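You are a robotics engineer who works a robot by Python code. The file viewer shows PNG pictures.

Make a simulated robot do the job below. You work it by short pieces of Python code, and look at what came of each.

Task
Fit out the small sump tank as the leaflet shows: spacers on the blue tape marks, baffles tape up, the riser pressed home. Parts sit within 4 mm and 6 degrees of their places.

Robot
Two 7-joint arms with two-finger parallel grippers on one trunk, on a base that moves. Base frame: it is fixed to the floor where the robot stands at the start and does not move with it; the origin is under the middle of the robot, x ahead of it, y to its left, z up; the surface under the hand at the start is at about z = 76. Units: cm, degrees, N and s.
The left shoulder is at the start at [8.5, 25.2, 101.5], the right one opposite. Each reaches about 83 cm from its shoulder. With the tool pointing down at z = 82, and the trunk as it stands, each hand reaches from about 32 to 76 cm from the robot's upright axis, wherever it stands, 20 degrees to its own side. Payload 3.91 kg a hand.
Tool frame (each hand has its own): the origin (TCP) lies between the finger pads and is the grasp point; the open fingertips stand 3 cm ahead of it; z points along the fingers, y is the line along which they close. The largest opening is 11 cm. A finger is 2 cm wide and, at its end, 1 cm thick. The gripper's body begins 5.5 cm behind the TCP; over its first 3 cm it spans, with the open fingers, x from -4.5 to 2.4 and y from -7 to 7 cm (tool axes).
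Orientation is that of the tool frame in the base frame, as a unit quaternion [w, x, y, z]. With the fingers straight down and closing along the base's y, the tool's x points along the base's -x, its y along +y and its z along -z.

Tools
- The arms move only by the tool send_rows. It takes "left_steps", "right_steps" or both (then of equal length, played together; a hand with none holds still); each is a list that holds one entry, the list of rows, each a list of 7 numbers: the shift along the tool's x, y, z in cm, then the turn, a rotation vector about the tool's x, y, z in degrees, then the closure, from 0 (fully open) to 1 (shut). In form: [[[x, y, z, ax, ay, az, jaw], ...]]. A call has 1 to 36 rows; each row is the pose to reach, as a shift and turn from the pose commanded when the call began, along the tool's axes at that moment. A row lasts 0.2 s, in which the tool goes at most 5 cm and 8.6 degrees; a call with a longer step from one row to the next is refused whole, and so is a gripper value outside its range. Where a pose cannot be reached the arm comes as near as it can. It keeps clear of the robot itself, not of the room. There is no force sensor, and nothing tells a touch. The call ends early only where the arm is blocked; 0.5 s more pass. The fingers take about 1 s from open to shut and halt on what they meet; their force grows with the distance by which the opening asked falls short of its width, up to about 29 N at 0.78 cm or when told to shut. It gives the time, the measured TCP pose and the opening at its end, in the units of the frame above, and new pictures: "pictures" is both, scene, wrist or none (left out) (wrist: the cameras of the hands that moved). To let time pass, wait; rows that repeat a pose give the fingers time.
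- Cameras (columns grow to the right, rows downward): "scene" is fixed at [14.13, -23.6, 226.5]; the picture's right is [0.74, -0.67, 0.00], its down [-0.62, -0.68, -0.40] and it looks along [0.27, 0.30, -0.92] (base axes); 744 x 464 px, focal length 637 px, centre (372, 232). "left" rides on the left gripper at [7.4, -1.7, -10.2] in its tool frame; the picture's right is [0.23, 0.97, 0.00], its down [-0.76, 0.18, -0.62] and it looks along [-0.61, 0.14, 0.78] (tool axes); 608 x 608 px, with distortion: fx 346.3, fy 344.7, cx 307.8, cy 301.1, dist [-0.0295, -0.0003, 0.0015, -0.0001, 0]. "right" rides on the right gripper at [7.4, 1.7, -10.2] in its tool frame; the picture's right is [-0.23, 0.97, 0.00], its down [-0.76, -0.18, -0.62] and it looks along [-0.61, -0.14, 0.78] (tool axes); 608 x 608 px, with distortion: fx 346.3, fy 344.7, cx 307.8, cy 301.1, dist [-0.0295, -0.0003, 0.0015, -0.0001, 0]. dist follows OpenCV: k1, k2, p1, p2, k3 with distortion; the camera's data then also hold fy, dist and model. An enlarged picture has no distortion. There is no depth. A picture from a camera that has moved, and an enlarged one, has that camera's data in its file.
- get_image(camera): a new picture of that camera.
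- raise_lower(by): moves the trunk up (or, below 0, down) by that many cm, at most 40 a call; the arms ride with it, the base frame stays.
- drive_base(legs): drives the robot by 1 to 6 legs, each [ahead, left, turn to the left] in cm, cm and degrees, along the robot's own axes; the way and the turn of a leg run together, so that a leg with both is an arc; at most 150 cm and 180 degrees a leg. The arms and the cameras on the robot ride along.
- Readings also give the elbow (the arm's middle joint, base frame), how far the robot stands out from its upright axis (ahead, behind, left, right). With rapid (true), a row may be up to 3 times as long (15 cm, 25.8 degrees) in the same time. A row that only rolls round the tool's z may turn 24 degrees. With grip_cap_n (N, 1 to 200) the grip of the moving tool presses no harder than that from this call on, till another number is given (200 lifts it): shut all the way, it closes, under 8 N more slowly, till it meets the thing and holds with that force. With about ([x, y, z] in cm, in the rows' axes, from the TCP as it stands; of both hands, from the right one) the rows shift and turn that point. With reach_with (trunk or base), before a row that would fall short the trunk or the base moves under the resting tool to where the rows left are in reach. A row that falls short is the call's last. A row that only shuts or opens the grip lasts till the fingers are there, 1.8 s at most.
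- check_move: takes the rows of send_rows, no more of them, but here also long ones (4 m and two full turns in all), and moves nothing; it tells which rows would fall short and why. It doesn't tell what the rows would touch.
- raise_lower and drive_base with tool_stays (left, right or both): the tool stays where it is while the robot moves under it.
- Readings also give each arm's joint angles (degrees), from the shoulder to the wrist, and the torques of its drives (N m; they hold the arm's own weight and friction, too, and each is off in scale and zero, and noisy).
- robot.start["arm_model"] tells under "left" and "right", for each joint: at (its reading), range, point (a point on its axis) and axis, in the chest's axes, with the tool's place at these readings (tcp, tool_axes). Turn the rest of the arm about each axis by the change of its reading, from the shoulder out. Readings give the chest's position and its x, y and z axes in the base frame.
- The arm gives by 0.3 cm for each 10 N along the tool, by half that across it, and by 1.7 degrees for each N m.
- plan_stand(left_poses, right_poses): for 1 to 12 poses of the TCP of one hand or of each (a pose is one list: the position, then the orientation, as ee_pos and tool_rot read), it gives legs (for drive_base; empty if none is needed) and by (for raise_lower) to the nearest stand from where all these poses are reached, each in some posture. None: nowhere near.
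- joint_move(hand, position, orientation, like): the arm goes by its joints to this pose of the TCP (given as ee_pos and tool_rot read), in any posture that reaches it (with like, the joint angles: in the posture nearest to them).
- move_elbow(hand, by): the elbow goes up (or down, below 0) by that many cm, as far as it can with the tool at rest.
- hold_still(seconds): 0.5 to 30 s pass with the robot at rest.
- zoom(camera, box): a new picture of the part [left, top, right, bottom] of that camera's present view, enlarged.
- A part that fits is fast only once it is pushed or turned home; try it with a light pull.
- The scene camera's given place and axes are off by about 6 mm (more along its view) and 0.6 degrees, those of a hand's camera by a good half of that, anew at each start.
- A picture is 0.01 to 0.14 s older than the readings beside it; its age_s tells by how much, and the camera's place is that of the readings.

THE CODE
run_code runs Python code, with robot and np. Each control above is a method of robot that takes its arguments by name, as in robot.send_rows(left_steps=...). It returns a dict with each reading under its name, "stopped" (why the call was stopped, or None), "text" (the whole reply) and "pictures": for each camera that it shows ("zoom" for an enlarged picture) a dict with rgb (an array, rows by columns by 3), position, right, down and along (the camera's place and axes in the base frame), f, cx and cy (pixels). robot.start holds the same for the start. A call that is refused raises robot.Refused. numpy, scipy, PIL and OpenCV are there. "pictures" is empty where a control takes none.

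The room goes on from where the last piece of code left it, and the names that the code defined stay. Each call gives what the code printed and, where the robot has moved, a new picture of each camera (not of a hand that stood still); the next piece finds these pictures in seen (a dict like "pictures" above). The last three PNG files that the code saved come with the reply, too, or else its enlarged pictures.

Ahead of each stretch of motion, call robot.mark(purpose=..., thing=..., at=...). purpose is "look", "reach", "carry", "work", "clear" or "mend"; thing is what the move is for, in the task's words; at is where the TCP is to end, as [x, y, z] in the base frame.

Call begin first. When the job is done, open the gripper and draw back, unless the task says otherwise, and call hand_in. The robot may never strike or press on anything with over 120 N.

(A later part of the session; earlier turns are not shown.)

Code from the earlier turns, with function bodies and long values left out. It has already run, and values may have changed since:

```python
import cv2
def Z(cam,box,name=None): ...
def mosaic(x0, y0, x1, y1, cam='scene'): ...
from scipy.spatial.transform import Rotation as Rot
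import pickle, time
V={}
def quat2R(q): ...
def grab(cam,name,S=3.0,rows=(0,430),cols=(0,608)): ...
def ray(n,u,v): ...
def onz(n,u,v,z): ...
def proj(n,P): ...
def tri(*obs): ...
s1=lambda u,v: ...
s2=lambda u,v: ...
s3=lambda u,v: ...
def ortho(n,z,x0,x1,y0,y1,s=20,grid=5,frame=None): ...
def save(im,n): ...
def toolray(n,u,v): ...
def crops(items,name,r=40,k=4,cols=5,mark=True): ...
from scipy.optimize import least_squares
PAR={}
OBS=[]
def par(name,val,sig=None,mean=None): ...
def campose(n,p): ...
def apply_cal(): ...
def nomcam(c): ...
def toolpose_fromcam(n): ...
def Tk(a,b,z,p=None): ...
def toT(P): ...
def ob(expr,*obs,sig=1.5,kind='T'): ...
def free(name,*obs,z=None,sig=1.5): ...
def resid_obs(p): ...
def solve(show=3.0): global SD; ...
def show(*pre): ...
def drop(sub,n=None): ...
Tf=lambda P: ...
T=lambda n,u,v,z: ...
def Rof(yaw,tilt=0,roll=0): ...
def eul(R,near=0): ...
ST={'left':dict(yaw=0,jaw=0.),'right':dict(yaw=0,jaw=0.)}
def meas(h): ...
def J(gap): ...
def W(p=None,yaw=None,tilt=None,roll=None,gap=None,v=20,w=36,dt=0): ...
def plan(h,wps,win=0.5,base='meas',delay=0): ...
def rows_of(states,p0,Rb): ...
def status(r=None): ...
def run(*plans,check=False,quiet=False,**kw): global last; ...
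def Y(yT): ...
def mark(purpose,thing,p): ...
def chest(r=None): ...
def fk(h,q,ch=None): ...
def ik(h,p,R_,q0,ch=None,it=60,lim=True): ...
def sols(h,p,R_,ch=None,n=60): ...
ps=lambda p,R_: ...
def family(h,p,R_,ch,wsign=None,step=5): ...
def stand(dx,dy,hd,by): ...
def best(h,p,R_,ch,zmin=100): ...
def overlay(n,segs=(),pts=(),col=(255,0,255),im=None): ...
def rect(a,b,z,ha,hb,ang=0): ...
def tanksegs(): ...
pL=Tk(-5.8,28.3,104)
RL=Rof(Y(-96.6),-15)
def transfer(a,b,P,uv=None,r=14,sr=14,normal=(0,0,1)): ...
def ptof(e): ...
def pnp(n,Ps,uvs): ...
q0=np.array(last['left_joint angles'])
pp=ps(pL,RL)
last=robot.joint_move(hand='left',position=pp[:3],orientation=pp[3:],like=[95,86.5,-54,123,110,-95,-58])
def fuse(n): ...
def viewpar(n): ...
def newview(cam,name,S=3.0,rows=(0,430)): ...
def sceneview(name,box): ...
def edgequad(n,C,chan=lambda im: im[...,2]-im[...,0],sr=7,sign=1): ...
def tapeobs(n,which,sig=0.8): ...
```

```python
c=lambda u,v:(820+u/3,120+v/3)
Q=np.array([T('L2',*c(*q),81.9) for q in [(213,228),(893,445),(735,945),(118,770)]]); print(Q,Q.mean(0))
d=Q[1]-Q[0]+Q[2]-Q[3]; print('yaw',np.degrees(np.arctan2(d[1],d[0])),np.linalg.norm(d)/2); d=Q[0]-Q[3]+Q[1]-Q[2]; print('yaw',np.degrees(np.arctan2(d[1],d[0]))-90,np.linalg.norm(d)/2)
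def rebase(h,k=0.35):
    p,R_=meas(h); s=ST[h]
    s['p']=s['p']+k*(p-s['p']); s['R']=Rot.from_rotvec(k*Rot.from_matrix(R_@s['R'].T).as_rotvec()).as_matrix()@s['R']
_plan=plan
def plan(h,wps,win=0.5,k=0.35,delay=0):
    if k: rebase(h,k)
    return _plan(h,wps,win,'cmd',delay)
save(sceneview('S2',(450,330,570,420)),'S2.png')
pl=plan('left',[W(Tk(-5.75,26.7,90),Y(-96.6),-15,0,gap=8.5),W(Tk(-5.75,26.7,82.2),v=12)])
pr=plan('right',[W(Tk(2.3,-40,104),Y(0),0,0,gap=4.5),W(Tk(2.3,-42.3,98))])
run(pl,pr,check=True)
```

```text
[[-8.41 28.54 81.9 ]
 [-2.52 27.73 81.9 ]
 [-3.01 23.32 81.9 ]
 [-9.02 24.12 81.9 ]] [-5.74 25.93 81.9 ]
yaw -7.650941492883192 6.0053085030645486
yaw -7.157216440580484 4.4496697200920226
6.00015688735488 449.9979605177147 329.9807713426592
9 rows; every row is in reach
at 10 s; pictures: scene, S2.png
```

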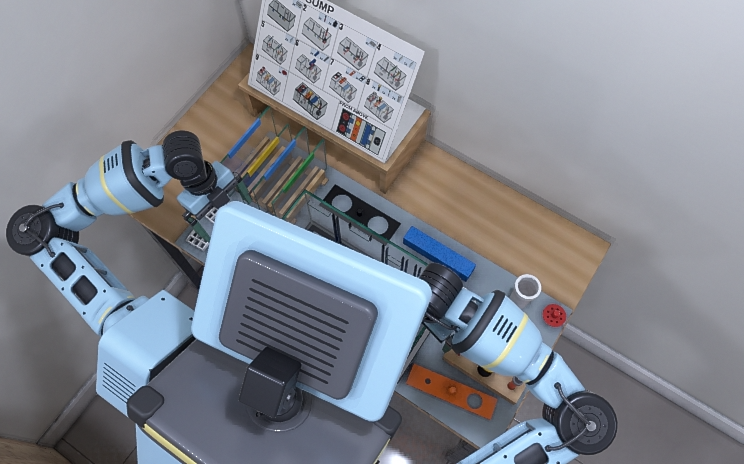

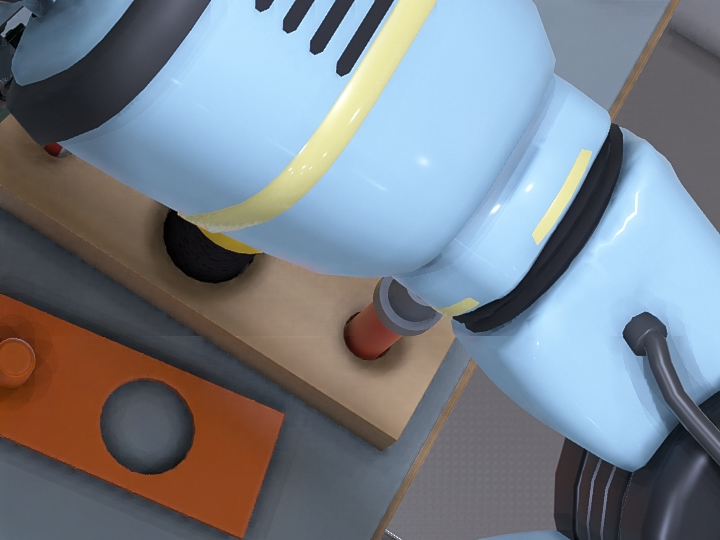

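```python
mark('reach','pump',Tk(-5.75,26.7,82.2))
pl=plan('left',[W(Tk(-5.75,26.7,90),Y(-97.3),-15,0,gap=8.5),W(Tk(-5.75,26.7,82.2),v=10)],k=0)
pr=plan('right',[W(Tk(2.3,-40,104),Y(0),0,0,gap=4.5),W(Tk(2.3,-42.3,99))],k=0)
run(pl,pr)
newview('left','L3'); save(overlay('L3',tanksegs()+rect(-5.75,25.9,81.9,3.0,2.23,-7.3)),'L3.png')
newview('right','R3'); save(overlay('R3',tanksegs()),'R3.png')
```

```text
10 rows
left base [28.15 38.   82.04] T [-5.81 26.79 82.04] yawT/tilt/roll [-97.31 -15.13   0.14] err [-0.08  0.07 -0.16] gap 8.52 
    q [61.5, 80.4, -60.1, 118.9, 85.4, -66.6, -63.0] elbow [-0.34, 52.69, 109.88] tq [7.79, 11.01, 7.88, 1.96, 0.11, 0.14, 0.01]
right base [ 53.16 -26.78  99.09] T [  2.15 -42.19  99.09] yawT/tilt/roll [ 0.07  0.2  -0.26] err [-0.17  0.07  0.09] gap 4.57 
    q [109.3, 65.5, -78.8, 116.3, -89.2, 96.3, -129.7] elbow [37.66, -53.35, 114.66] tq [12.75, 1.64, 6.65, -0.29, 0.03, 0.11, -0.05]
t 12.4 stopped None chest [6.46, -5.2, 116.4] base [2.74, -6.31, 14.1]
at 12 s; pictures: scene, right, left, L3.png, R3.png
```

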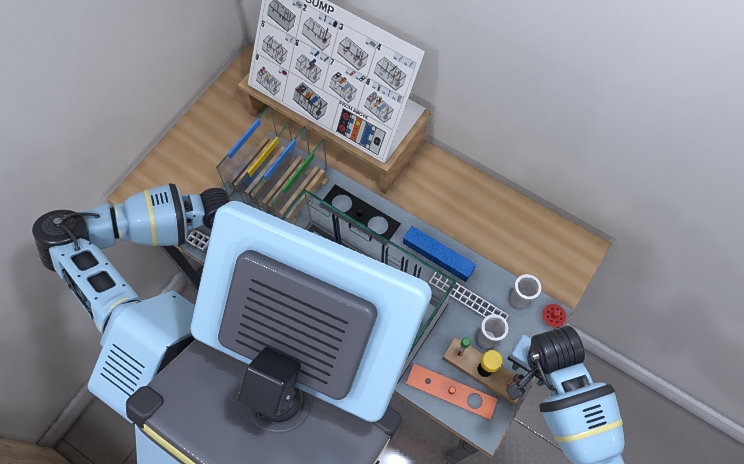

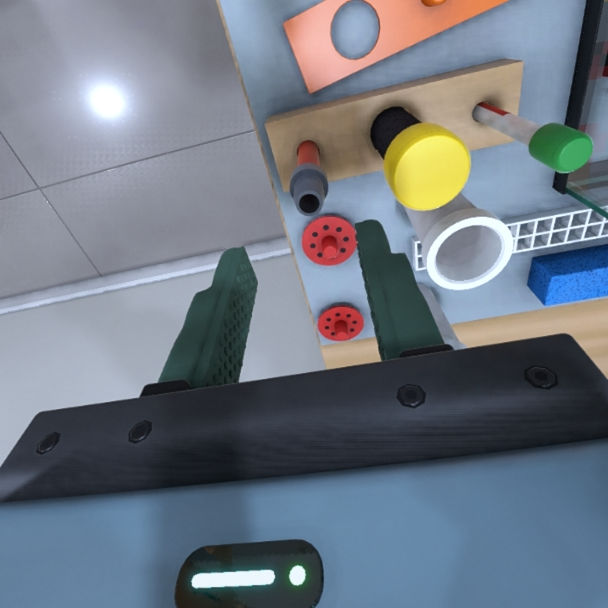

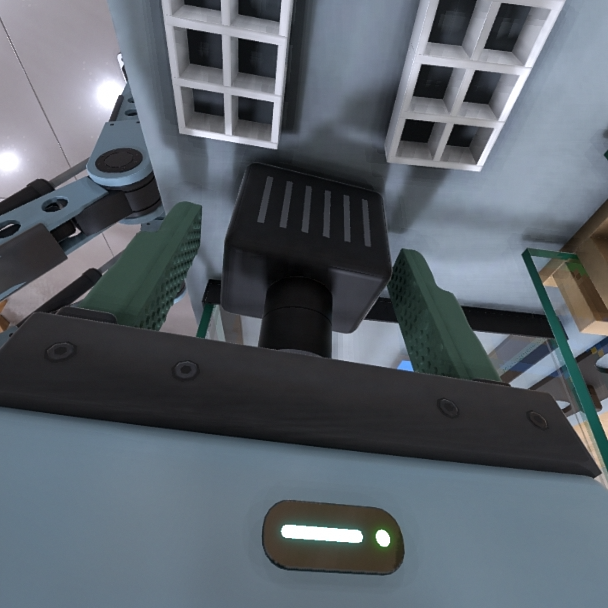

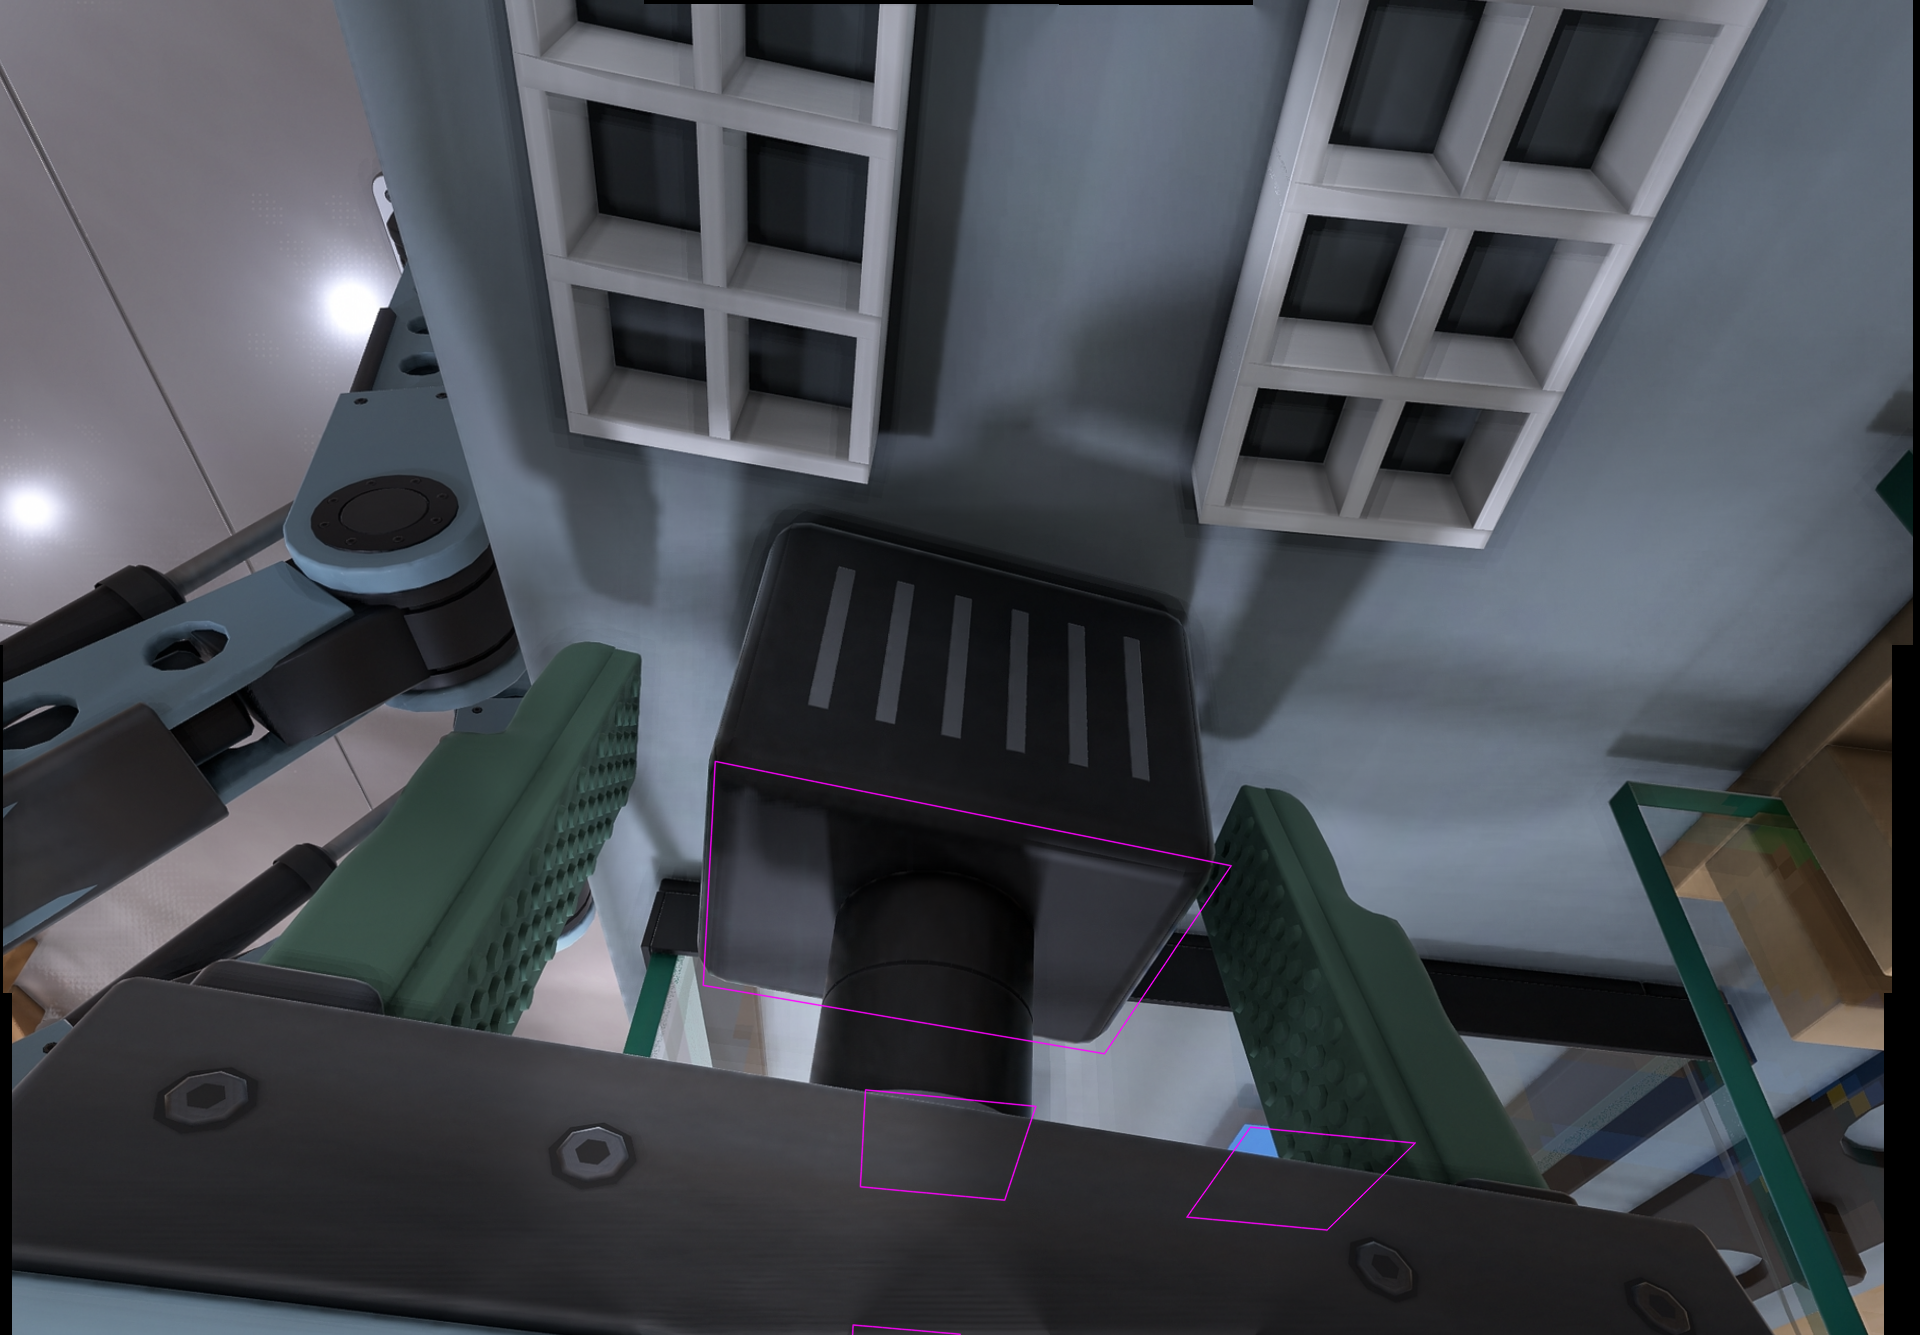

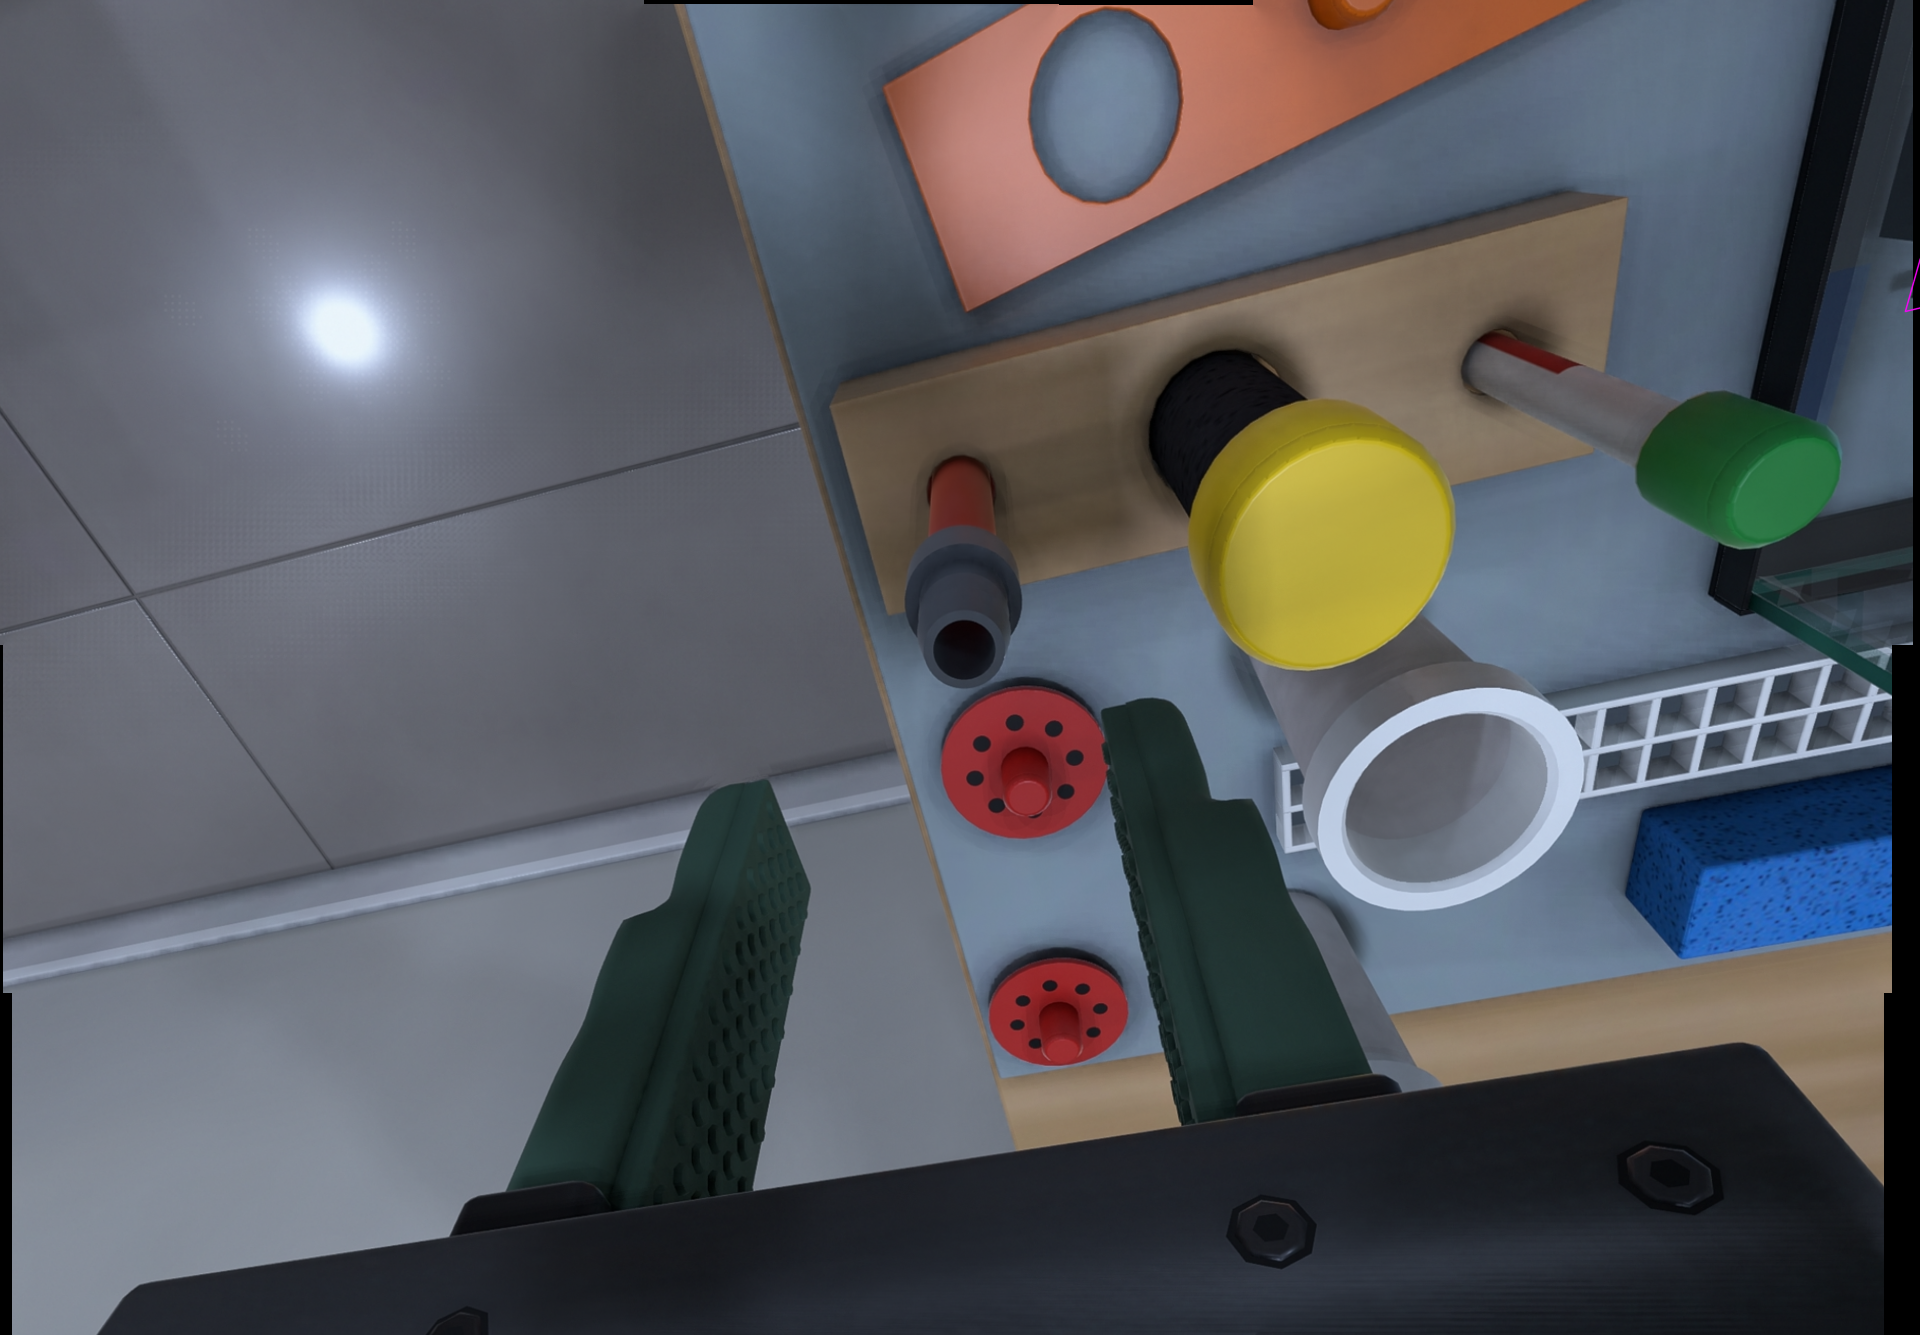

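```python
save(sceneview('S3',(410,240,590,430)),'S3.png'); sceneview('S4',(200,95,345,235))
def boxpts(lo,hi,step=0.6):
    g=[np.linspace(l,h,max(2,int(np.ceil((h-l)/step))+1)) for l,h in zip(lo,hi)]
    P=np.stack(np.meshgrid(*g,indexing='ij'),-1).reshape(-1,3)
    m=((np.abs(P-lo)<1e-9)|(np.abs(P-hi)<1e-9)).any(1); return P[m]
def sph(c,r,n=260):
    i=np.arange(n)+.5; z=1-2*i/n; a=i*2.39996; s=np.sqrt(1-z*z); return np.array(c)+r*np.c_[s*np.cos(a),s*np.sin(a),z]
def cylpts(c,r,z0,z1,step=0.6):
    a=np.linspace(0,2*np.pi,24,endpoint=False); return np.array([[c[0]+r*np.cos(t),c[1]+r*np.sin(t),z] for z in np.linspace(z0,z1,max(2,int(abs(z1-z0)/step)+1)) for t in a])
def hand_pts(h,gap):
    g=gap/2; t,Rn=nomcam(h); d={}
    f=np.vstack([boxpts([-1,g,1.2],[1,g+1.0,3],.5),boxpts([-1.15,g,-5.5],[1.15,g+1.6,1.2])]); d['fing']=np.vstack([f,f*[1,-1,1]])
    d['body']=np.vstack([boxpts([-2.4,-7,-11.5],[2.4,7,-5.5],.8),boxpts([-4.5,-2.2,-11.5],[-2.4,2.2,-5.5],.8),cylpts((0,0),4.1,-15,-11.5,1)])
    d['cam']=np.vstack([sph(t-1.0*Rn[:,2],2.6),np.linspace(t+[0,0,-2],[3,0,-14],8)]); d['wrist']=sph([0,0,-19],6,400)
    return d
ENV={}
def ebox(name,a0,a1,b0,b1,z0,z1): ENV[name]=('b',np.array([a0,b0,z0]),np.array([a1,b1,z1]))
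def ecyl(name,a,b,r,z0,z1): ENV[name]=('c',a,b,r,z0,z1)
def edist(e,P):
    if e[0]=='b':
        q=np.maximum(e[1]-P,P-e[2])
    else:
        q=np.c_[np.hypot(P[:,0]-e[1],P[:,1]-e[2])-e[3],np.maximum(e[4]-P[:,2],P[:,2]-e[5])]
    return np.linalg.norm(np.maximum(q,0),axis=1)+np.minimum(q.max(1),0)
ebox('wallN',-11.14,-10.47,-20.1,20.1,76.8,95.75);ebox('wallF',10.47,11.14,-20.1,20.1,76.8,95.75);ebox('wallL',-11.14,11.14,19.44,20.1,76.8,95.75);ebox('wallR',-11.14,11.14,-20.1,-19.44,76.8,95.75)
ebox('floor',-11,11,-20,20,70,77.86);ebox('table',-14,49,-46,68,70,76.8);ebox('shelf',33,49,5,68,70,125)
for s,nm in ((1,'F'),(-1,'N')):
    aa=lambda x:sorted([s*x,s*10.47])
    for i,b in enumerate((11.15,-2.45,-7.8,-11.2)): ebox(f'rail{nm}{i}',*aa(9.7),b-.85,b+.85,78,93.7)
    ebox('ledge1'+nm,*aa(9.1),12.3,19,91.5,93);ebox('ledge2'+nm,*aa(9.1),1.3,7.2,91.5,94);ebox('ledge3'+nm,*aa(9.1),-7,-3.3,88,90.5)
for i,b in enumerate((27,33,39,45)): ebox(f'baf{i}',5,27,b-1.5,b+1.5,77,95)
def clear(pl,held=None,skip=(),thr=1.5,gap=None):
    h=pl['h']; S=np.vstack([np.r_[pl['p0'],eul(pl['Rb'],pl['states'][0][3]),pl['states'][0][6]],pl['states']]); S=np.vstack([S[:1]]+[[(S[i]+S[i+1])/2,S[i+1]] for i in range(len(S)-1)])
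    res={}
    for i,s in enumerate(S):
        d=hand_pts(h,gap if gap is not None else 11*(1-s[6]))
        if held is not None: d['held']=held
        R_=Rof(*s[3:6])
        for k,P in d.items():
            Pw=toT(P@R_.T+s[:3]); c=Pw.mean(0,keepdims=True); rad=np.linalg.norm(Pw-c,axis=1).max()
            for n,e in ENV.items():
                if n in skip or edist(e,c)[0]>rad+thr: continue
                m=edist(e,Pw).min()
                if m<thr and m<res.get((k,n),(9,))[0]: res[k,n]=(round(float(m),2),i/2)
    print(h,len(pl['states']),'rows; clearance:',', '.join(f'{k[0]}-{k[1]} {v[0]}@{v[1]}' for k,v in sorted(res.items(),key=lambda x:x[1][0])) or 'all > %.1f'%thr)
def intool(h,Pw): return (Pw-ST[h]['p'])@ST[h]['R']
def Tbox(a,b,ha,hb,z0,z1,ang=0):
    P=boxpts([-ha,-hb,z0],[ha,hb,z1]); P=P@Rot.from_euler('z',ang,degrees=True).as_matrix().T+[a,b,0]; return Tf(P)
rebase('left')
held=intool('left',Tbox(-5.77,25.92,3,2.23,76.8,82,-7.3))
print(toT(ST['left']['p']))
pl=plan('left',[W(Tk(-5.75,27.0,105),v=22),W(Tk(-0.5,-11,105),Y(-90),v=22),W(Tk(0,-14.6,97)),W(Tk(0,-14.85,87.5),v=15)],k=0)
clear(pl,held,gap=6); run(pl,check=True)
```

```text
6.00015688735488 409.99900640606614 239.98312459144987
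6.00015688735488 200.0044973199111 94.98691593672376
[-5.77 26.73 82.14]
left 22 rows; clearance: held-table 0.0@0.0
22 rows; every row is in reach
at 12 s; pictures: scene, S3.png
```

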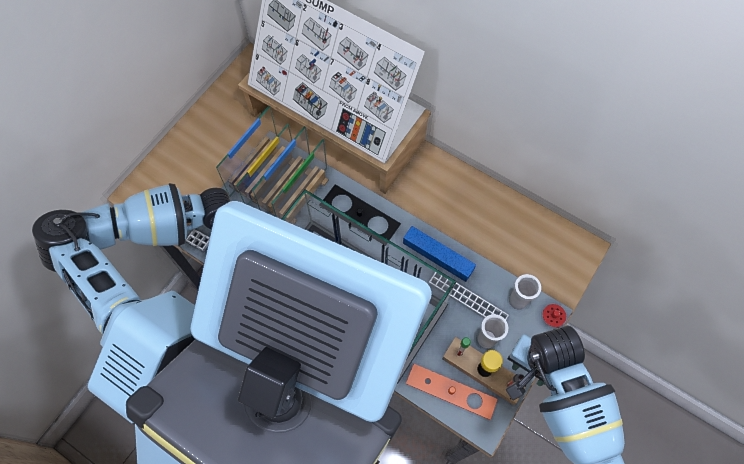

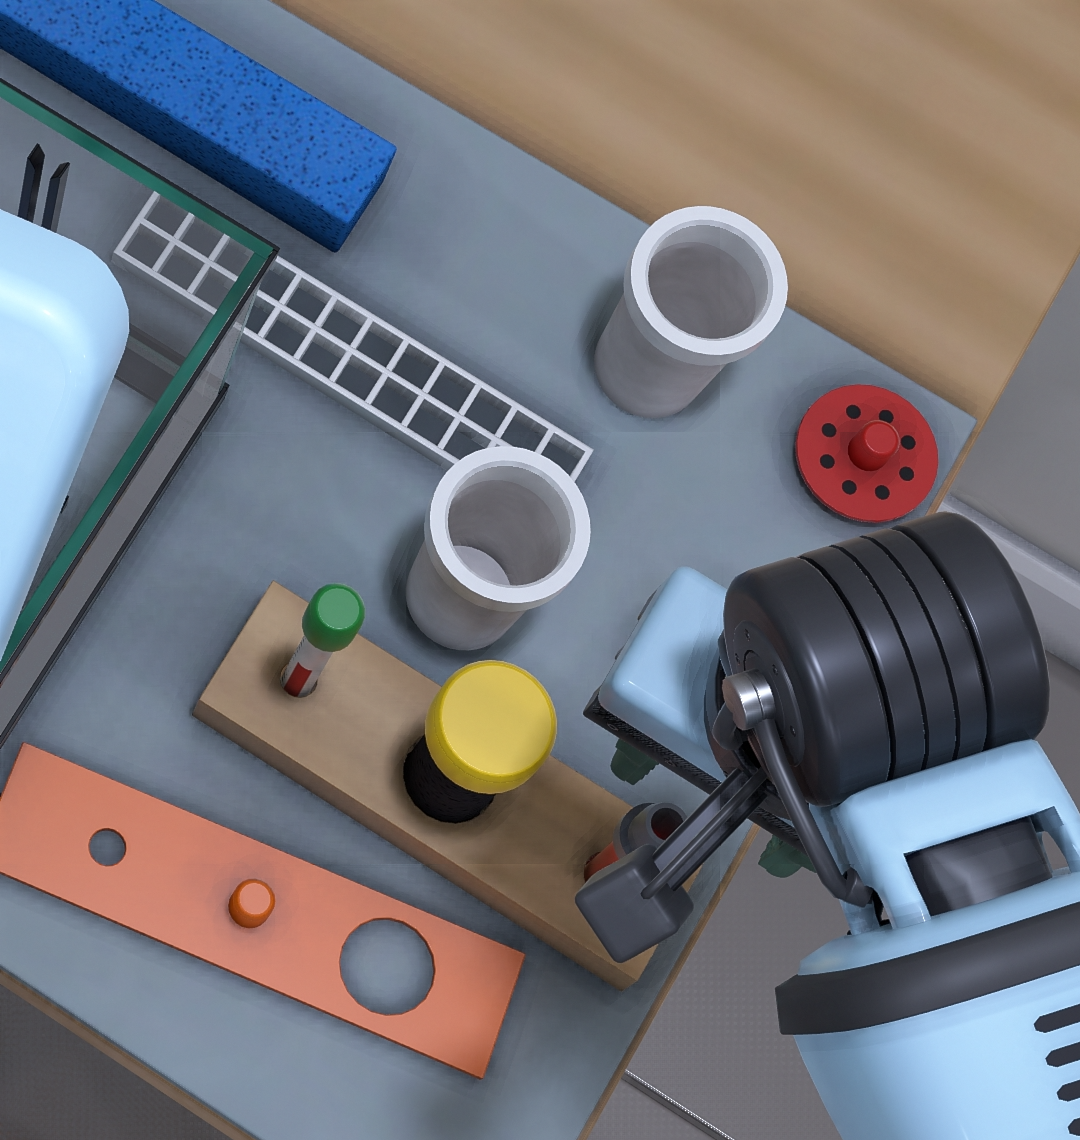

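```python
def grip(h,gap,**kw):
    global last
    j=J(gap); last=robot.send_rows(**{h+'_steps':[[[0,0,0,0,0,0,j]]]},**kw); ST[h]['jaw']=j
    print(h,'gap',last[h+'_finger_gap'],'stopped',last['stopped']); return last[h+'_finger_gap']
g=grip('left',0)
if 5.5<g<6.3:
    mark('carry','pump',Tk(0,-14.85,83.2))
    pl=plan('left',[W(Tk(-5.75,27.0,105),v=22),W(Tk(-0.5,-11,105),Y(-90),v=22),W(Tk(0,-14.6,97)),W(Tk(0,-14.85,87),v=15)],k=0)
    run(pl)
    newview('left','L4')
    def heldsegs(h,n,segsW,p0,R0_):
        tp,R_=toolpose(n); return [tuple(tp+R_@(R0_.T@(X-p0)) for X in s) for s in segsW]
    def toolpose(n):
        tp,R_=toolpose_fromcam(n)
        if n+'_t0' in PAR:
            Rd=Rot.from_rotvec(np.radians([PAR[f'{n}_r{i}'] for i in range(3)])).as_matrix(); cp=V[n]['raw']['position']
            tp=cp+np.array([PAR[f'{n}_t{i}'] for i in range(3)])+Rd@(tp-cp); R_=Rd@R_
        return tp,R_
    p0,R0_=toolpose('L3')
    save(overlay('L4',tanksegs()+heldsegs('left','L4',rect(-5.77,25.92,81.9,3.0,2.23,-7.3)+rect(-5.77,25.92,76.8,3.0,2.23,-7.3),p0,R0_)),'L4.png')
```

```text
left gap 6.19 stopped None
22 rows
left base [44.25 -0.84 87.01] T [  0.03 -14.85  87.01] yawT/tilt/roll [-90.17 -15.06   0.09] err [0.03 0.01 0.01] gap 6.19 
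    q [90.0, 13.3, -79.7, 101.8, 68.2, -83.5, -5.4] elbow [29.9, 31.82, 101.94] tq [14.73, -2.56, 10.08, 3.26, 0.07, 0.36, -0.05]
right base [ 53.17 -26.76  99.13] T [  2.17 -42.18  99.13] yawT/tilt/roll [ 0.07  0.2  -0.26] err [-0.16  0.09  0.13] gap 4.57 
    q [110.4, 65.6, -79.7, 116.3, -88.9, 96.0, -129.6] elbow [37.59, -53.27, 114.64] tq [12.16, 1.74, 6.12, -0.61, -0.06, 0.07, -0.07]
t 18.4 stopped None chest [6.48, -5.16, 116.32] base [2.74, -6.31, 14.1]
at 18 s; pictures: scene, left, L4.png
```

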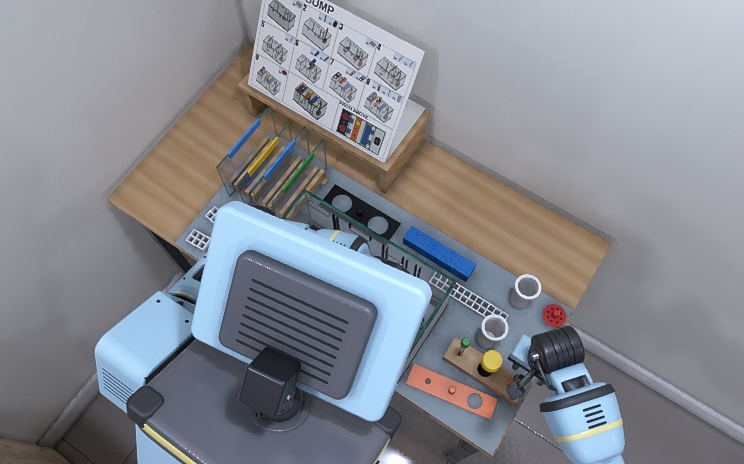

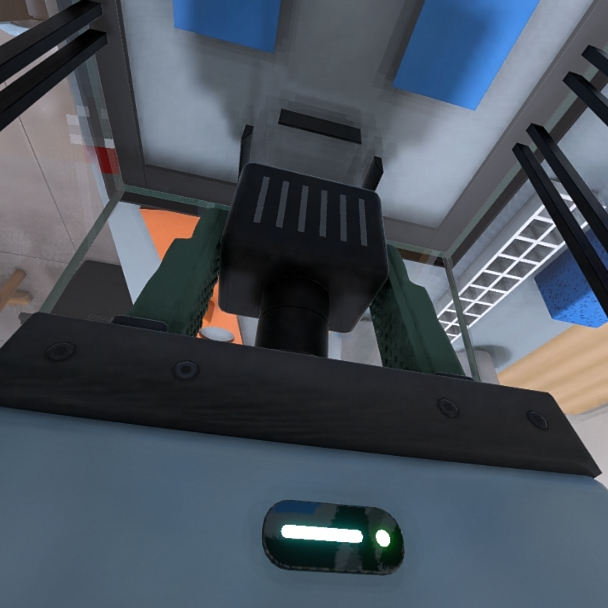

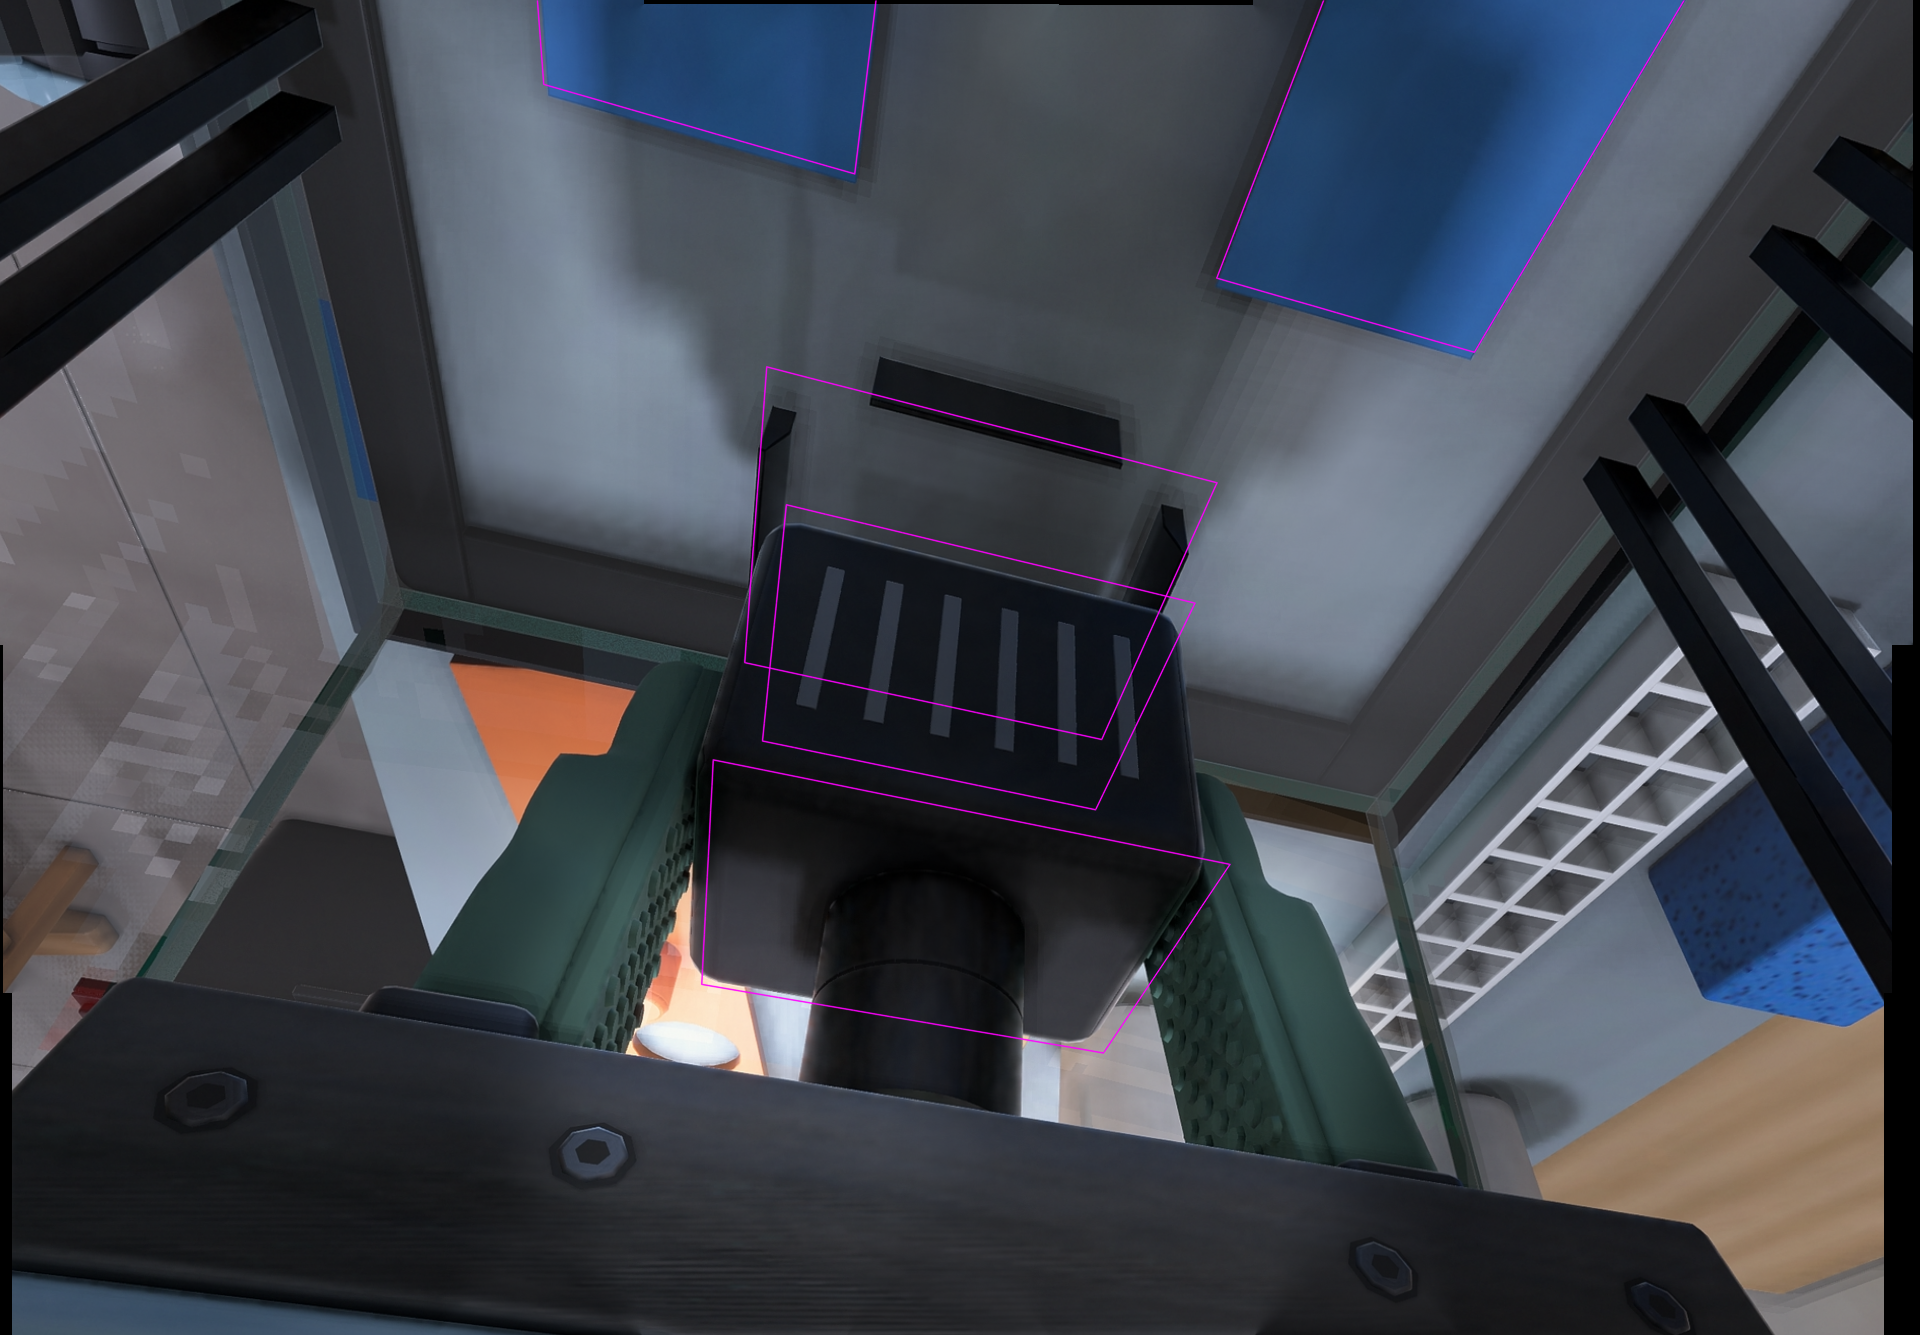

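```python
last=robot.move_elbow(hand='left',by=13); status()
ob('(-ta-hw,tbr-hl,zf)',('L4',548,95));ob('(-ta+hw,tbr-hl,zf)',('L4',855,181));ob('(ta-hw,tbr-hl,zf)',('L4',1217,285));ob('(ta+hw,tbr-hl,zf)',('L4',1472,359))
ob('(ca-cla,cb+chb,zc)',('L4',871,403));ob('(ca+cla,cb+chb,zc)',('L4',1123,466));ob('(ca-cha,cb+clb,zc)',('L4',760,450),sig=2.5);ob('(ca+cha,cb+clb,zc)',('L4',1188,555),sig=2.5)
drop('spA1','L0');drop('spC1','L0');drop('spD4');drop('mat2','R0')
ob('(spA1_a,spA1_b,zsp)',('L3',569,432));ob('(spA4_a,spA4_b,zsp)',('L3',867,484));ob('(spC1_a,spC1_b,zsp)',('L3',1199,522));ob('(spC4_a,spC4_b,zsp)',('L3',1484,549))
ob('(Ao,-Bo,zt)',('S3',279,248))
ob('(op2_a,op2_b,zpl)',('R3',884,88));free('op4',('R3',968,311),('R0',533,696),('S3',524,955),z='zpl')
par('zst',79.3)
free('st1',('R3',831,405),('R0',459,781),z='zst');free('st2',('R3',1627,198),('R0',851,564),('S3',199,699),z='zst');free('st3',('R3',1593,452),('R0',925,693),('S3',274,581),z='zst')
ob('(lid1_a,lid1_b,lid1_z)',('R3',1027,797));ob('(lid2_a,lid2_b,lid2_z)',('R3',1063,1048))
free('ris',('R3',964,650),('S3',668,827),sig=2);free('heat',('R3',1335,551),('S3',492,717),sig=2);free('ther',('R3',1784,488),('R0',789,822),('S3',337,608),sig=2)
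free('sock1',('R3',1447,797),('R0',824,960),('S3',510,525),sig=2.5)
for n in ('L3','L4','R3'): viewpar(n)
t0=time.time();solve();print(time.time()-t0);show('left','right','t','z','A','B','h','pump','c','L3','L4','R3','f','ris','sock','lid')
for n in ('L3','L4'): print(n,toT(toolpose(n)[0]),toT(V[n]['cmd'][0]),eul(toolpose(n)[1]))
save(overlay('L3',tanksegs()+rect(PAR['pump_a'],PAR['pump_b'],81.9,3.1,2.3,-7.3)+rect(PAR['pump_a'],PAR['pump_b'],77.1,3.1,2.3,-7.3))[400:1200,500:1400],'c1.png')
```

```text
left base [44.23 -0.85 87.  ] T [  0.01 -14.85  87.  ] yawT/tilt/roll [-90.08 -15.07   0.11] err [0.01 0.   0.  ] gap 6.19 
    q [115.7, 11.5, -108.2, 101.8, 86.7, -57.1, 0.8] elbow [33.25, 31.59, 114.66] tq [16.74, 0.69, 10.88, 0.31, -0.08, 0.27, 0.02]
right base [ 53.17 -26.75  99.1 ] T [  2.17 -42.17  99.1 ] yawT/tilt/roll [ 0.07  0.2  -0.26] err [-0.16  0.1   0.1 ] gap 4.57 
    q [110.4, 65.6, -79.8, 116.3, -88.9, 96.0, -129.7] elbow [37.59, -53.27, 114.64] tq [12.87, 1.44, 6.47, -0.1, 0.04, 0.15, -0.03]
t 19.9 stopped None chest [6.48, -5.15, 116.33] base [2.74, -6.31, 14.1]
rms 0.75 166
   (sx,sy2,sz) L0 [1660. 1304.] [0.15 3.16]
   (bp4_a,bp4_b,zpl) L0 [711. 829.] [-1.6   3.03]
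4.230432033538818
left_t0=0.14±0.03; left_r0=0.19±0.08; left_t1=0.12±0.06; left_r1=0.44±0.08; left_t2=0.02±0.07; left_r2=0.10±0.06; right_t0=0.21±0.03; right_r0=0.18±0.09; right_t1=-0.26±0.06; right_r1=-0.02±0.09; right_t2=0.26±0.07; right_r2=-0.14±0.08; tx=40.48±0.04; ty=13.51±0.04; th=14.56±0.06; fw=0.96±0.02; fz=2.91±0.08; zf=77.89±0.09; zt=95.77±0.09; zm=77.00±0.16; ta=4.78±0.01; tbl=11.14±0.02; tbr=-7.82±0.02; hw=2.09±0.01; hl=2.89±0.01; Ao=11.13±0.02; Bo=20.11±0.03; Ai=10.46±0.03; Bi=19.45±0.03; zpl=77.18±0.11; zsp=78.03±0.11; zrt=93.68±0.09; lid1_a=11.70±0.09; lid1_b=-41.97±0.08; lid1_z=79.82±0.18; lid2_a=23.09±0.11; lid2_b=-42.70±0.08; lid2_z=79.68±0.17; pump_a=-5.74±0.04; pump_b=25.88±0.05; pump_z=84.98±0.13; ca=0.01±0.01; cb=-15.68±0.03; cha=3.53±0.02; chb=2.74±0.01; cla=1.98±0.01; clb=1.58±0.02; zc=79.31±0.10; zst=79.78±0.13; ris_a=1.84±0.27; ris_b=-41.90±0.09; ris_z=91.43±0.73; heat_a=2.28±0.10; heat_b=-35.01±0.07; heat_z=89.61±0.27; ther_a=2.22±0.05; ther_b=-28.44±0.05; ther_z=91.32±0.12; sock1_a=9.25±0.09; sock1_b=-32.10±0.06; sock1_z=87.99±0.16; L3_t0=0.05±0.04; L3_r0=0.00±0.08; L3_t1=0.01±0.04; L3_r1=-0.03±0.08; L3_t2=0.01±0.05; L3_r2=0.00±0.08; L4_t0=-0.05±0.04; L4_r0=0.02±0.08; L4_t1=0.04±0.04; L4_r1=0.03±0.07; L4_t2=-0.00±0.04; L4_r2=-0.02±0.07; R3_t0=0.02±0.05; R3_r0=-0.01±0.07; R3_t1=-0.03±0.05; R3_r1=0.03±0.07; R3_t2=-0.02±0.05; R3_r2=0.02±0.07
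L3 [-5.75 26.76 82.11] [-5.72 26.71 82.2 ] (np.float64(-82.85156582644073), np.float64(-15.084257426537183), np.float64(0.11900637090362813))
L4 [ -0.   -14.85  87.  ] [  0.01 -14.84  87.  ] (np.float64(-75.67003600754029), np.float64(-15.05850443259483), np.float64(0.11862900723143396))
at 20 s; pictures: scene, c1.png
```

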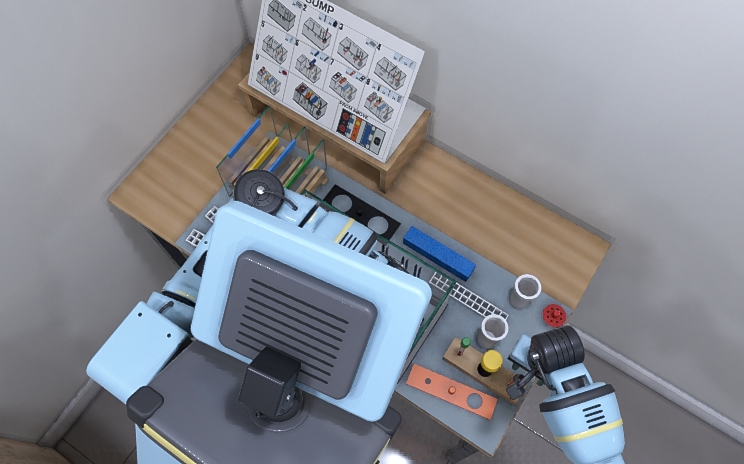

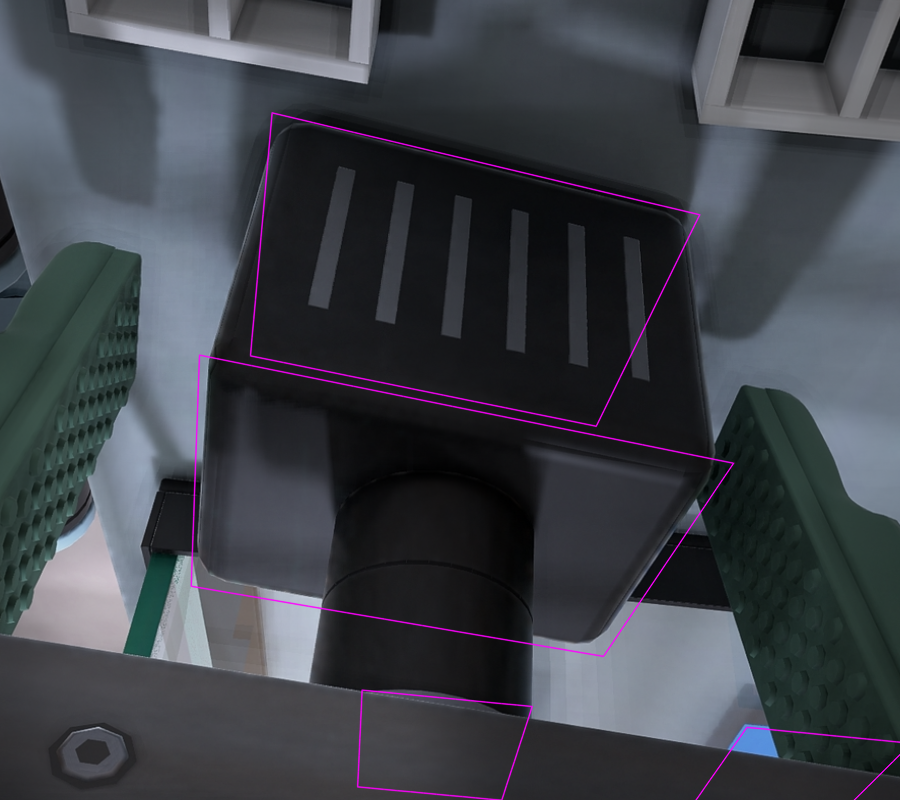

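```python
def simq(pl,q0=None):
    h=pl['h']; q=np.array(last[h+'_joint angles'] if q0 is None else q0,float); out=[]
    for s in pl['states']:
        qq=ik(h,s[:3],Rof(*s[3:6]),q)
        if qq is None: out.append(np.full(10,np.nan)); continue
        q=qq; out.append(np.r_[q,toT(fk(h,q)[2][3])])
    return np.array(out)
print(simq(pl,[61.5,80.4,-60.1,118.9,85.4,-66.6,-63.0])[::3].round(0))
mark('carry','pump',Tk(0,-14.8,83.05))
pl=plan('left',[W(Tk(0,-14.8,84.6),Y(-90),v=8),W(Tk(0,-14.8,83.05),v=3)],win=0.3)
run(pl)
newview('left','L5'); save(overlay('L5',tanksegs()+rect(0,-15.68,82.95,3.1,2.3)+rect(0,-15.68,78.15,3.1,2.3))[300:1200,400:1500],'c1.png')
print(T('R3',962,490,79.78),T('S2',371,337,79.78))
for z in (89.5,90,90.5,91): print(z,T('R3',964,650,z),T('R3',925,652,z),T('R3',1004,648,z),T('S3',668,827,z))
crops([('R3',964,570)],'c2.png',r=130,k=3,cols=1,mark=False)
```

```text
[[  62.   81.  -59.  120.   86.  -68.  -62.  -30.   48.  110.]
 [  72.   86.  -51.  126.   98.  -81.  -60.  -31.   49.  114.]
 [  84.   79.  -42.  126.  108.  -98.  -48.  -27.   48.  113.]
 [  93.   54.  -48.  128.  101. -103.  -22.  -15.   41.  109.]
 [  99.   31.  -57.  121.   92. -103.   -5.   -6.   30.  109.]
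 [ 100.   14.  -66.  108.   82.  -99.   -0.   -3.   21.  108.]
 [  92.   12.  -74.  104.   71.  -90.   -4.   -5.   20.  103.]
 [  88.   13.  -77.  102.   67.  -86.   -6.   -6.   20.  101.]]
6 rows
left base [44.3  -0.89 83.14] T [  0.08 -14.9   83.14] yawT/tilt/roll [-90.11 -15.23   0.13] err [ 0.1  -0.08  0.09] gap 6.19 
    q [111.5, 10.7, -110.3, 99.3, 82.6, -54.8, 0.7] elbow [33.3, 31.34, 112.38] tq [15.44, 0.23, 9.24, 0.77, -0.1, 0.26, 0.01]
right base [ 53.16 -26.76  99.14] T [  2.15 -42.17  99.14] yawT/tilt/roll [ 0.03  0.2  -0.26] err [-0.17  0.09  0.14] gap 4.57 
    q [110.4, 65.6, -79.8, 116.3, -88.9, 96.0, -129.6] elbow [37.59, -53.27, 114.64] tq [11.41, 1.97, 6.44, -0.47, -0.06, -0.04, -0.1]
t 21.3 stopped None chest [6.47, -5.17, 116.33] base [2.74, -6.32, 14.1]
[  2.19 -41.96  79.78] [  2.23 -42.13  79.78]
89.5 [  2.62 -42.05  89.5 ] [  2.49 -42.8   89.5 ] [  2.75 -41.28  89.5 ] [  2.38 -42.14  89.5 ]
90 [  2.42 -42.01  90.  ] [  2.29 -42.74  90.  ] [  2.55 -41.26  90.  ] [  2.25 -42.09  90.  ]
90.5 [  2.22 -41.96  90.5 ] [  2.09 -42.68  90.5 ] [  2.35 -41.24  90.5 ] [  2.11 -42.04  90.5 ]
91 [  2.02 -41.92  91.  ] [  1.89 -42.61  91.  ] [  2.14 -41.21  91.  ] [  1.97 -42.    91.  ]
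at 21 s; pictures: scene, left, c1.png, c2.png
```

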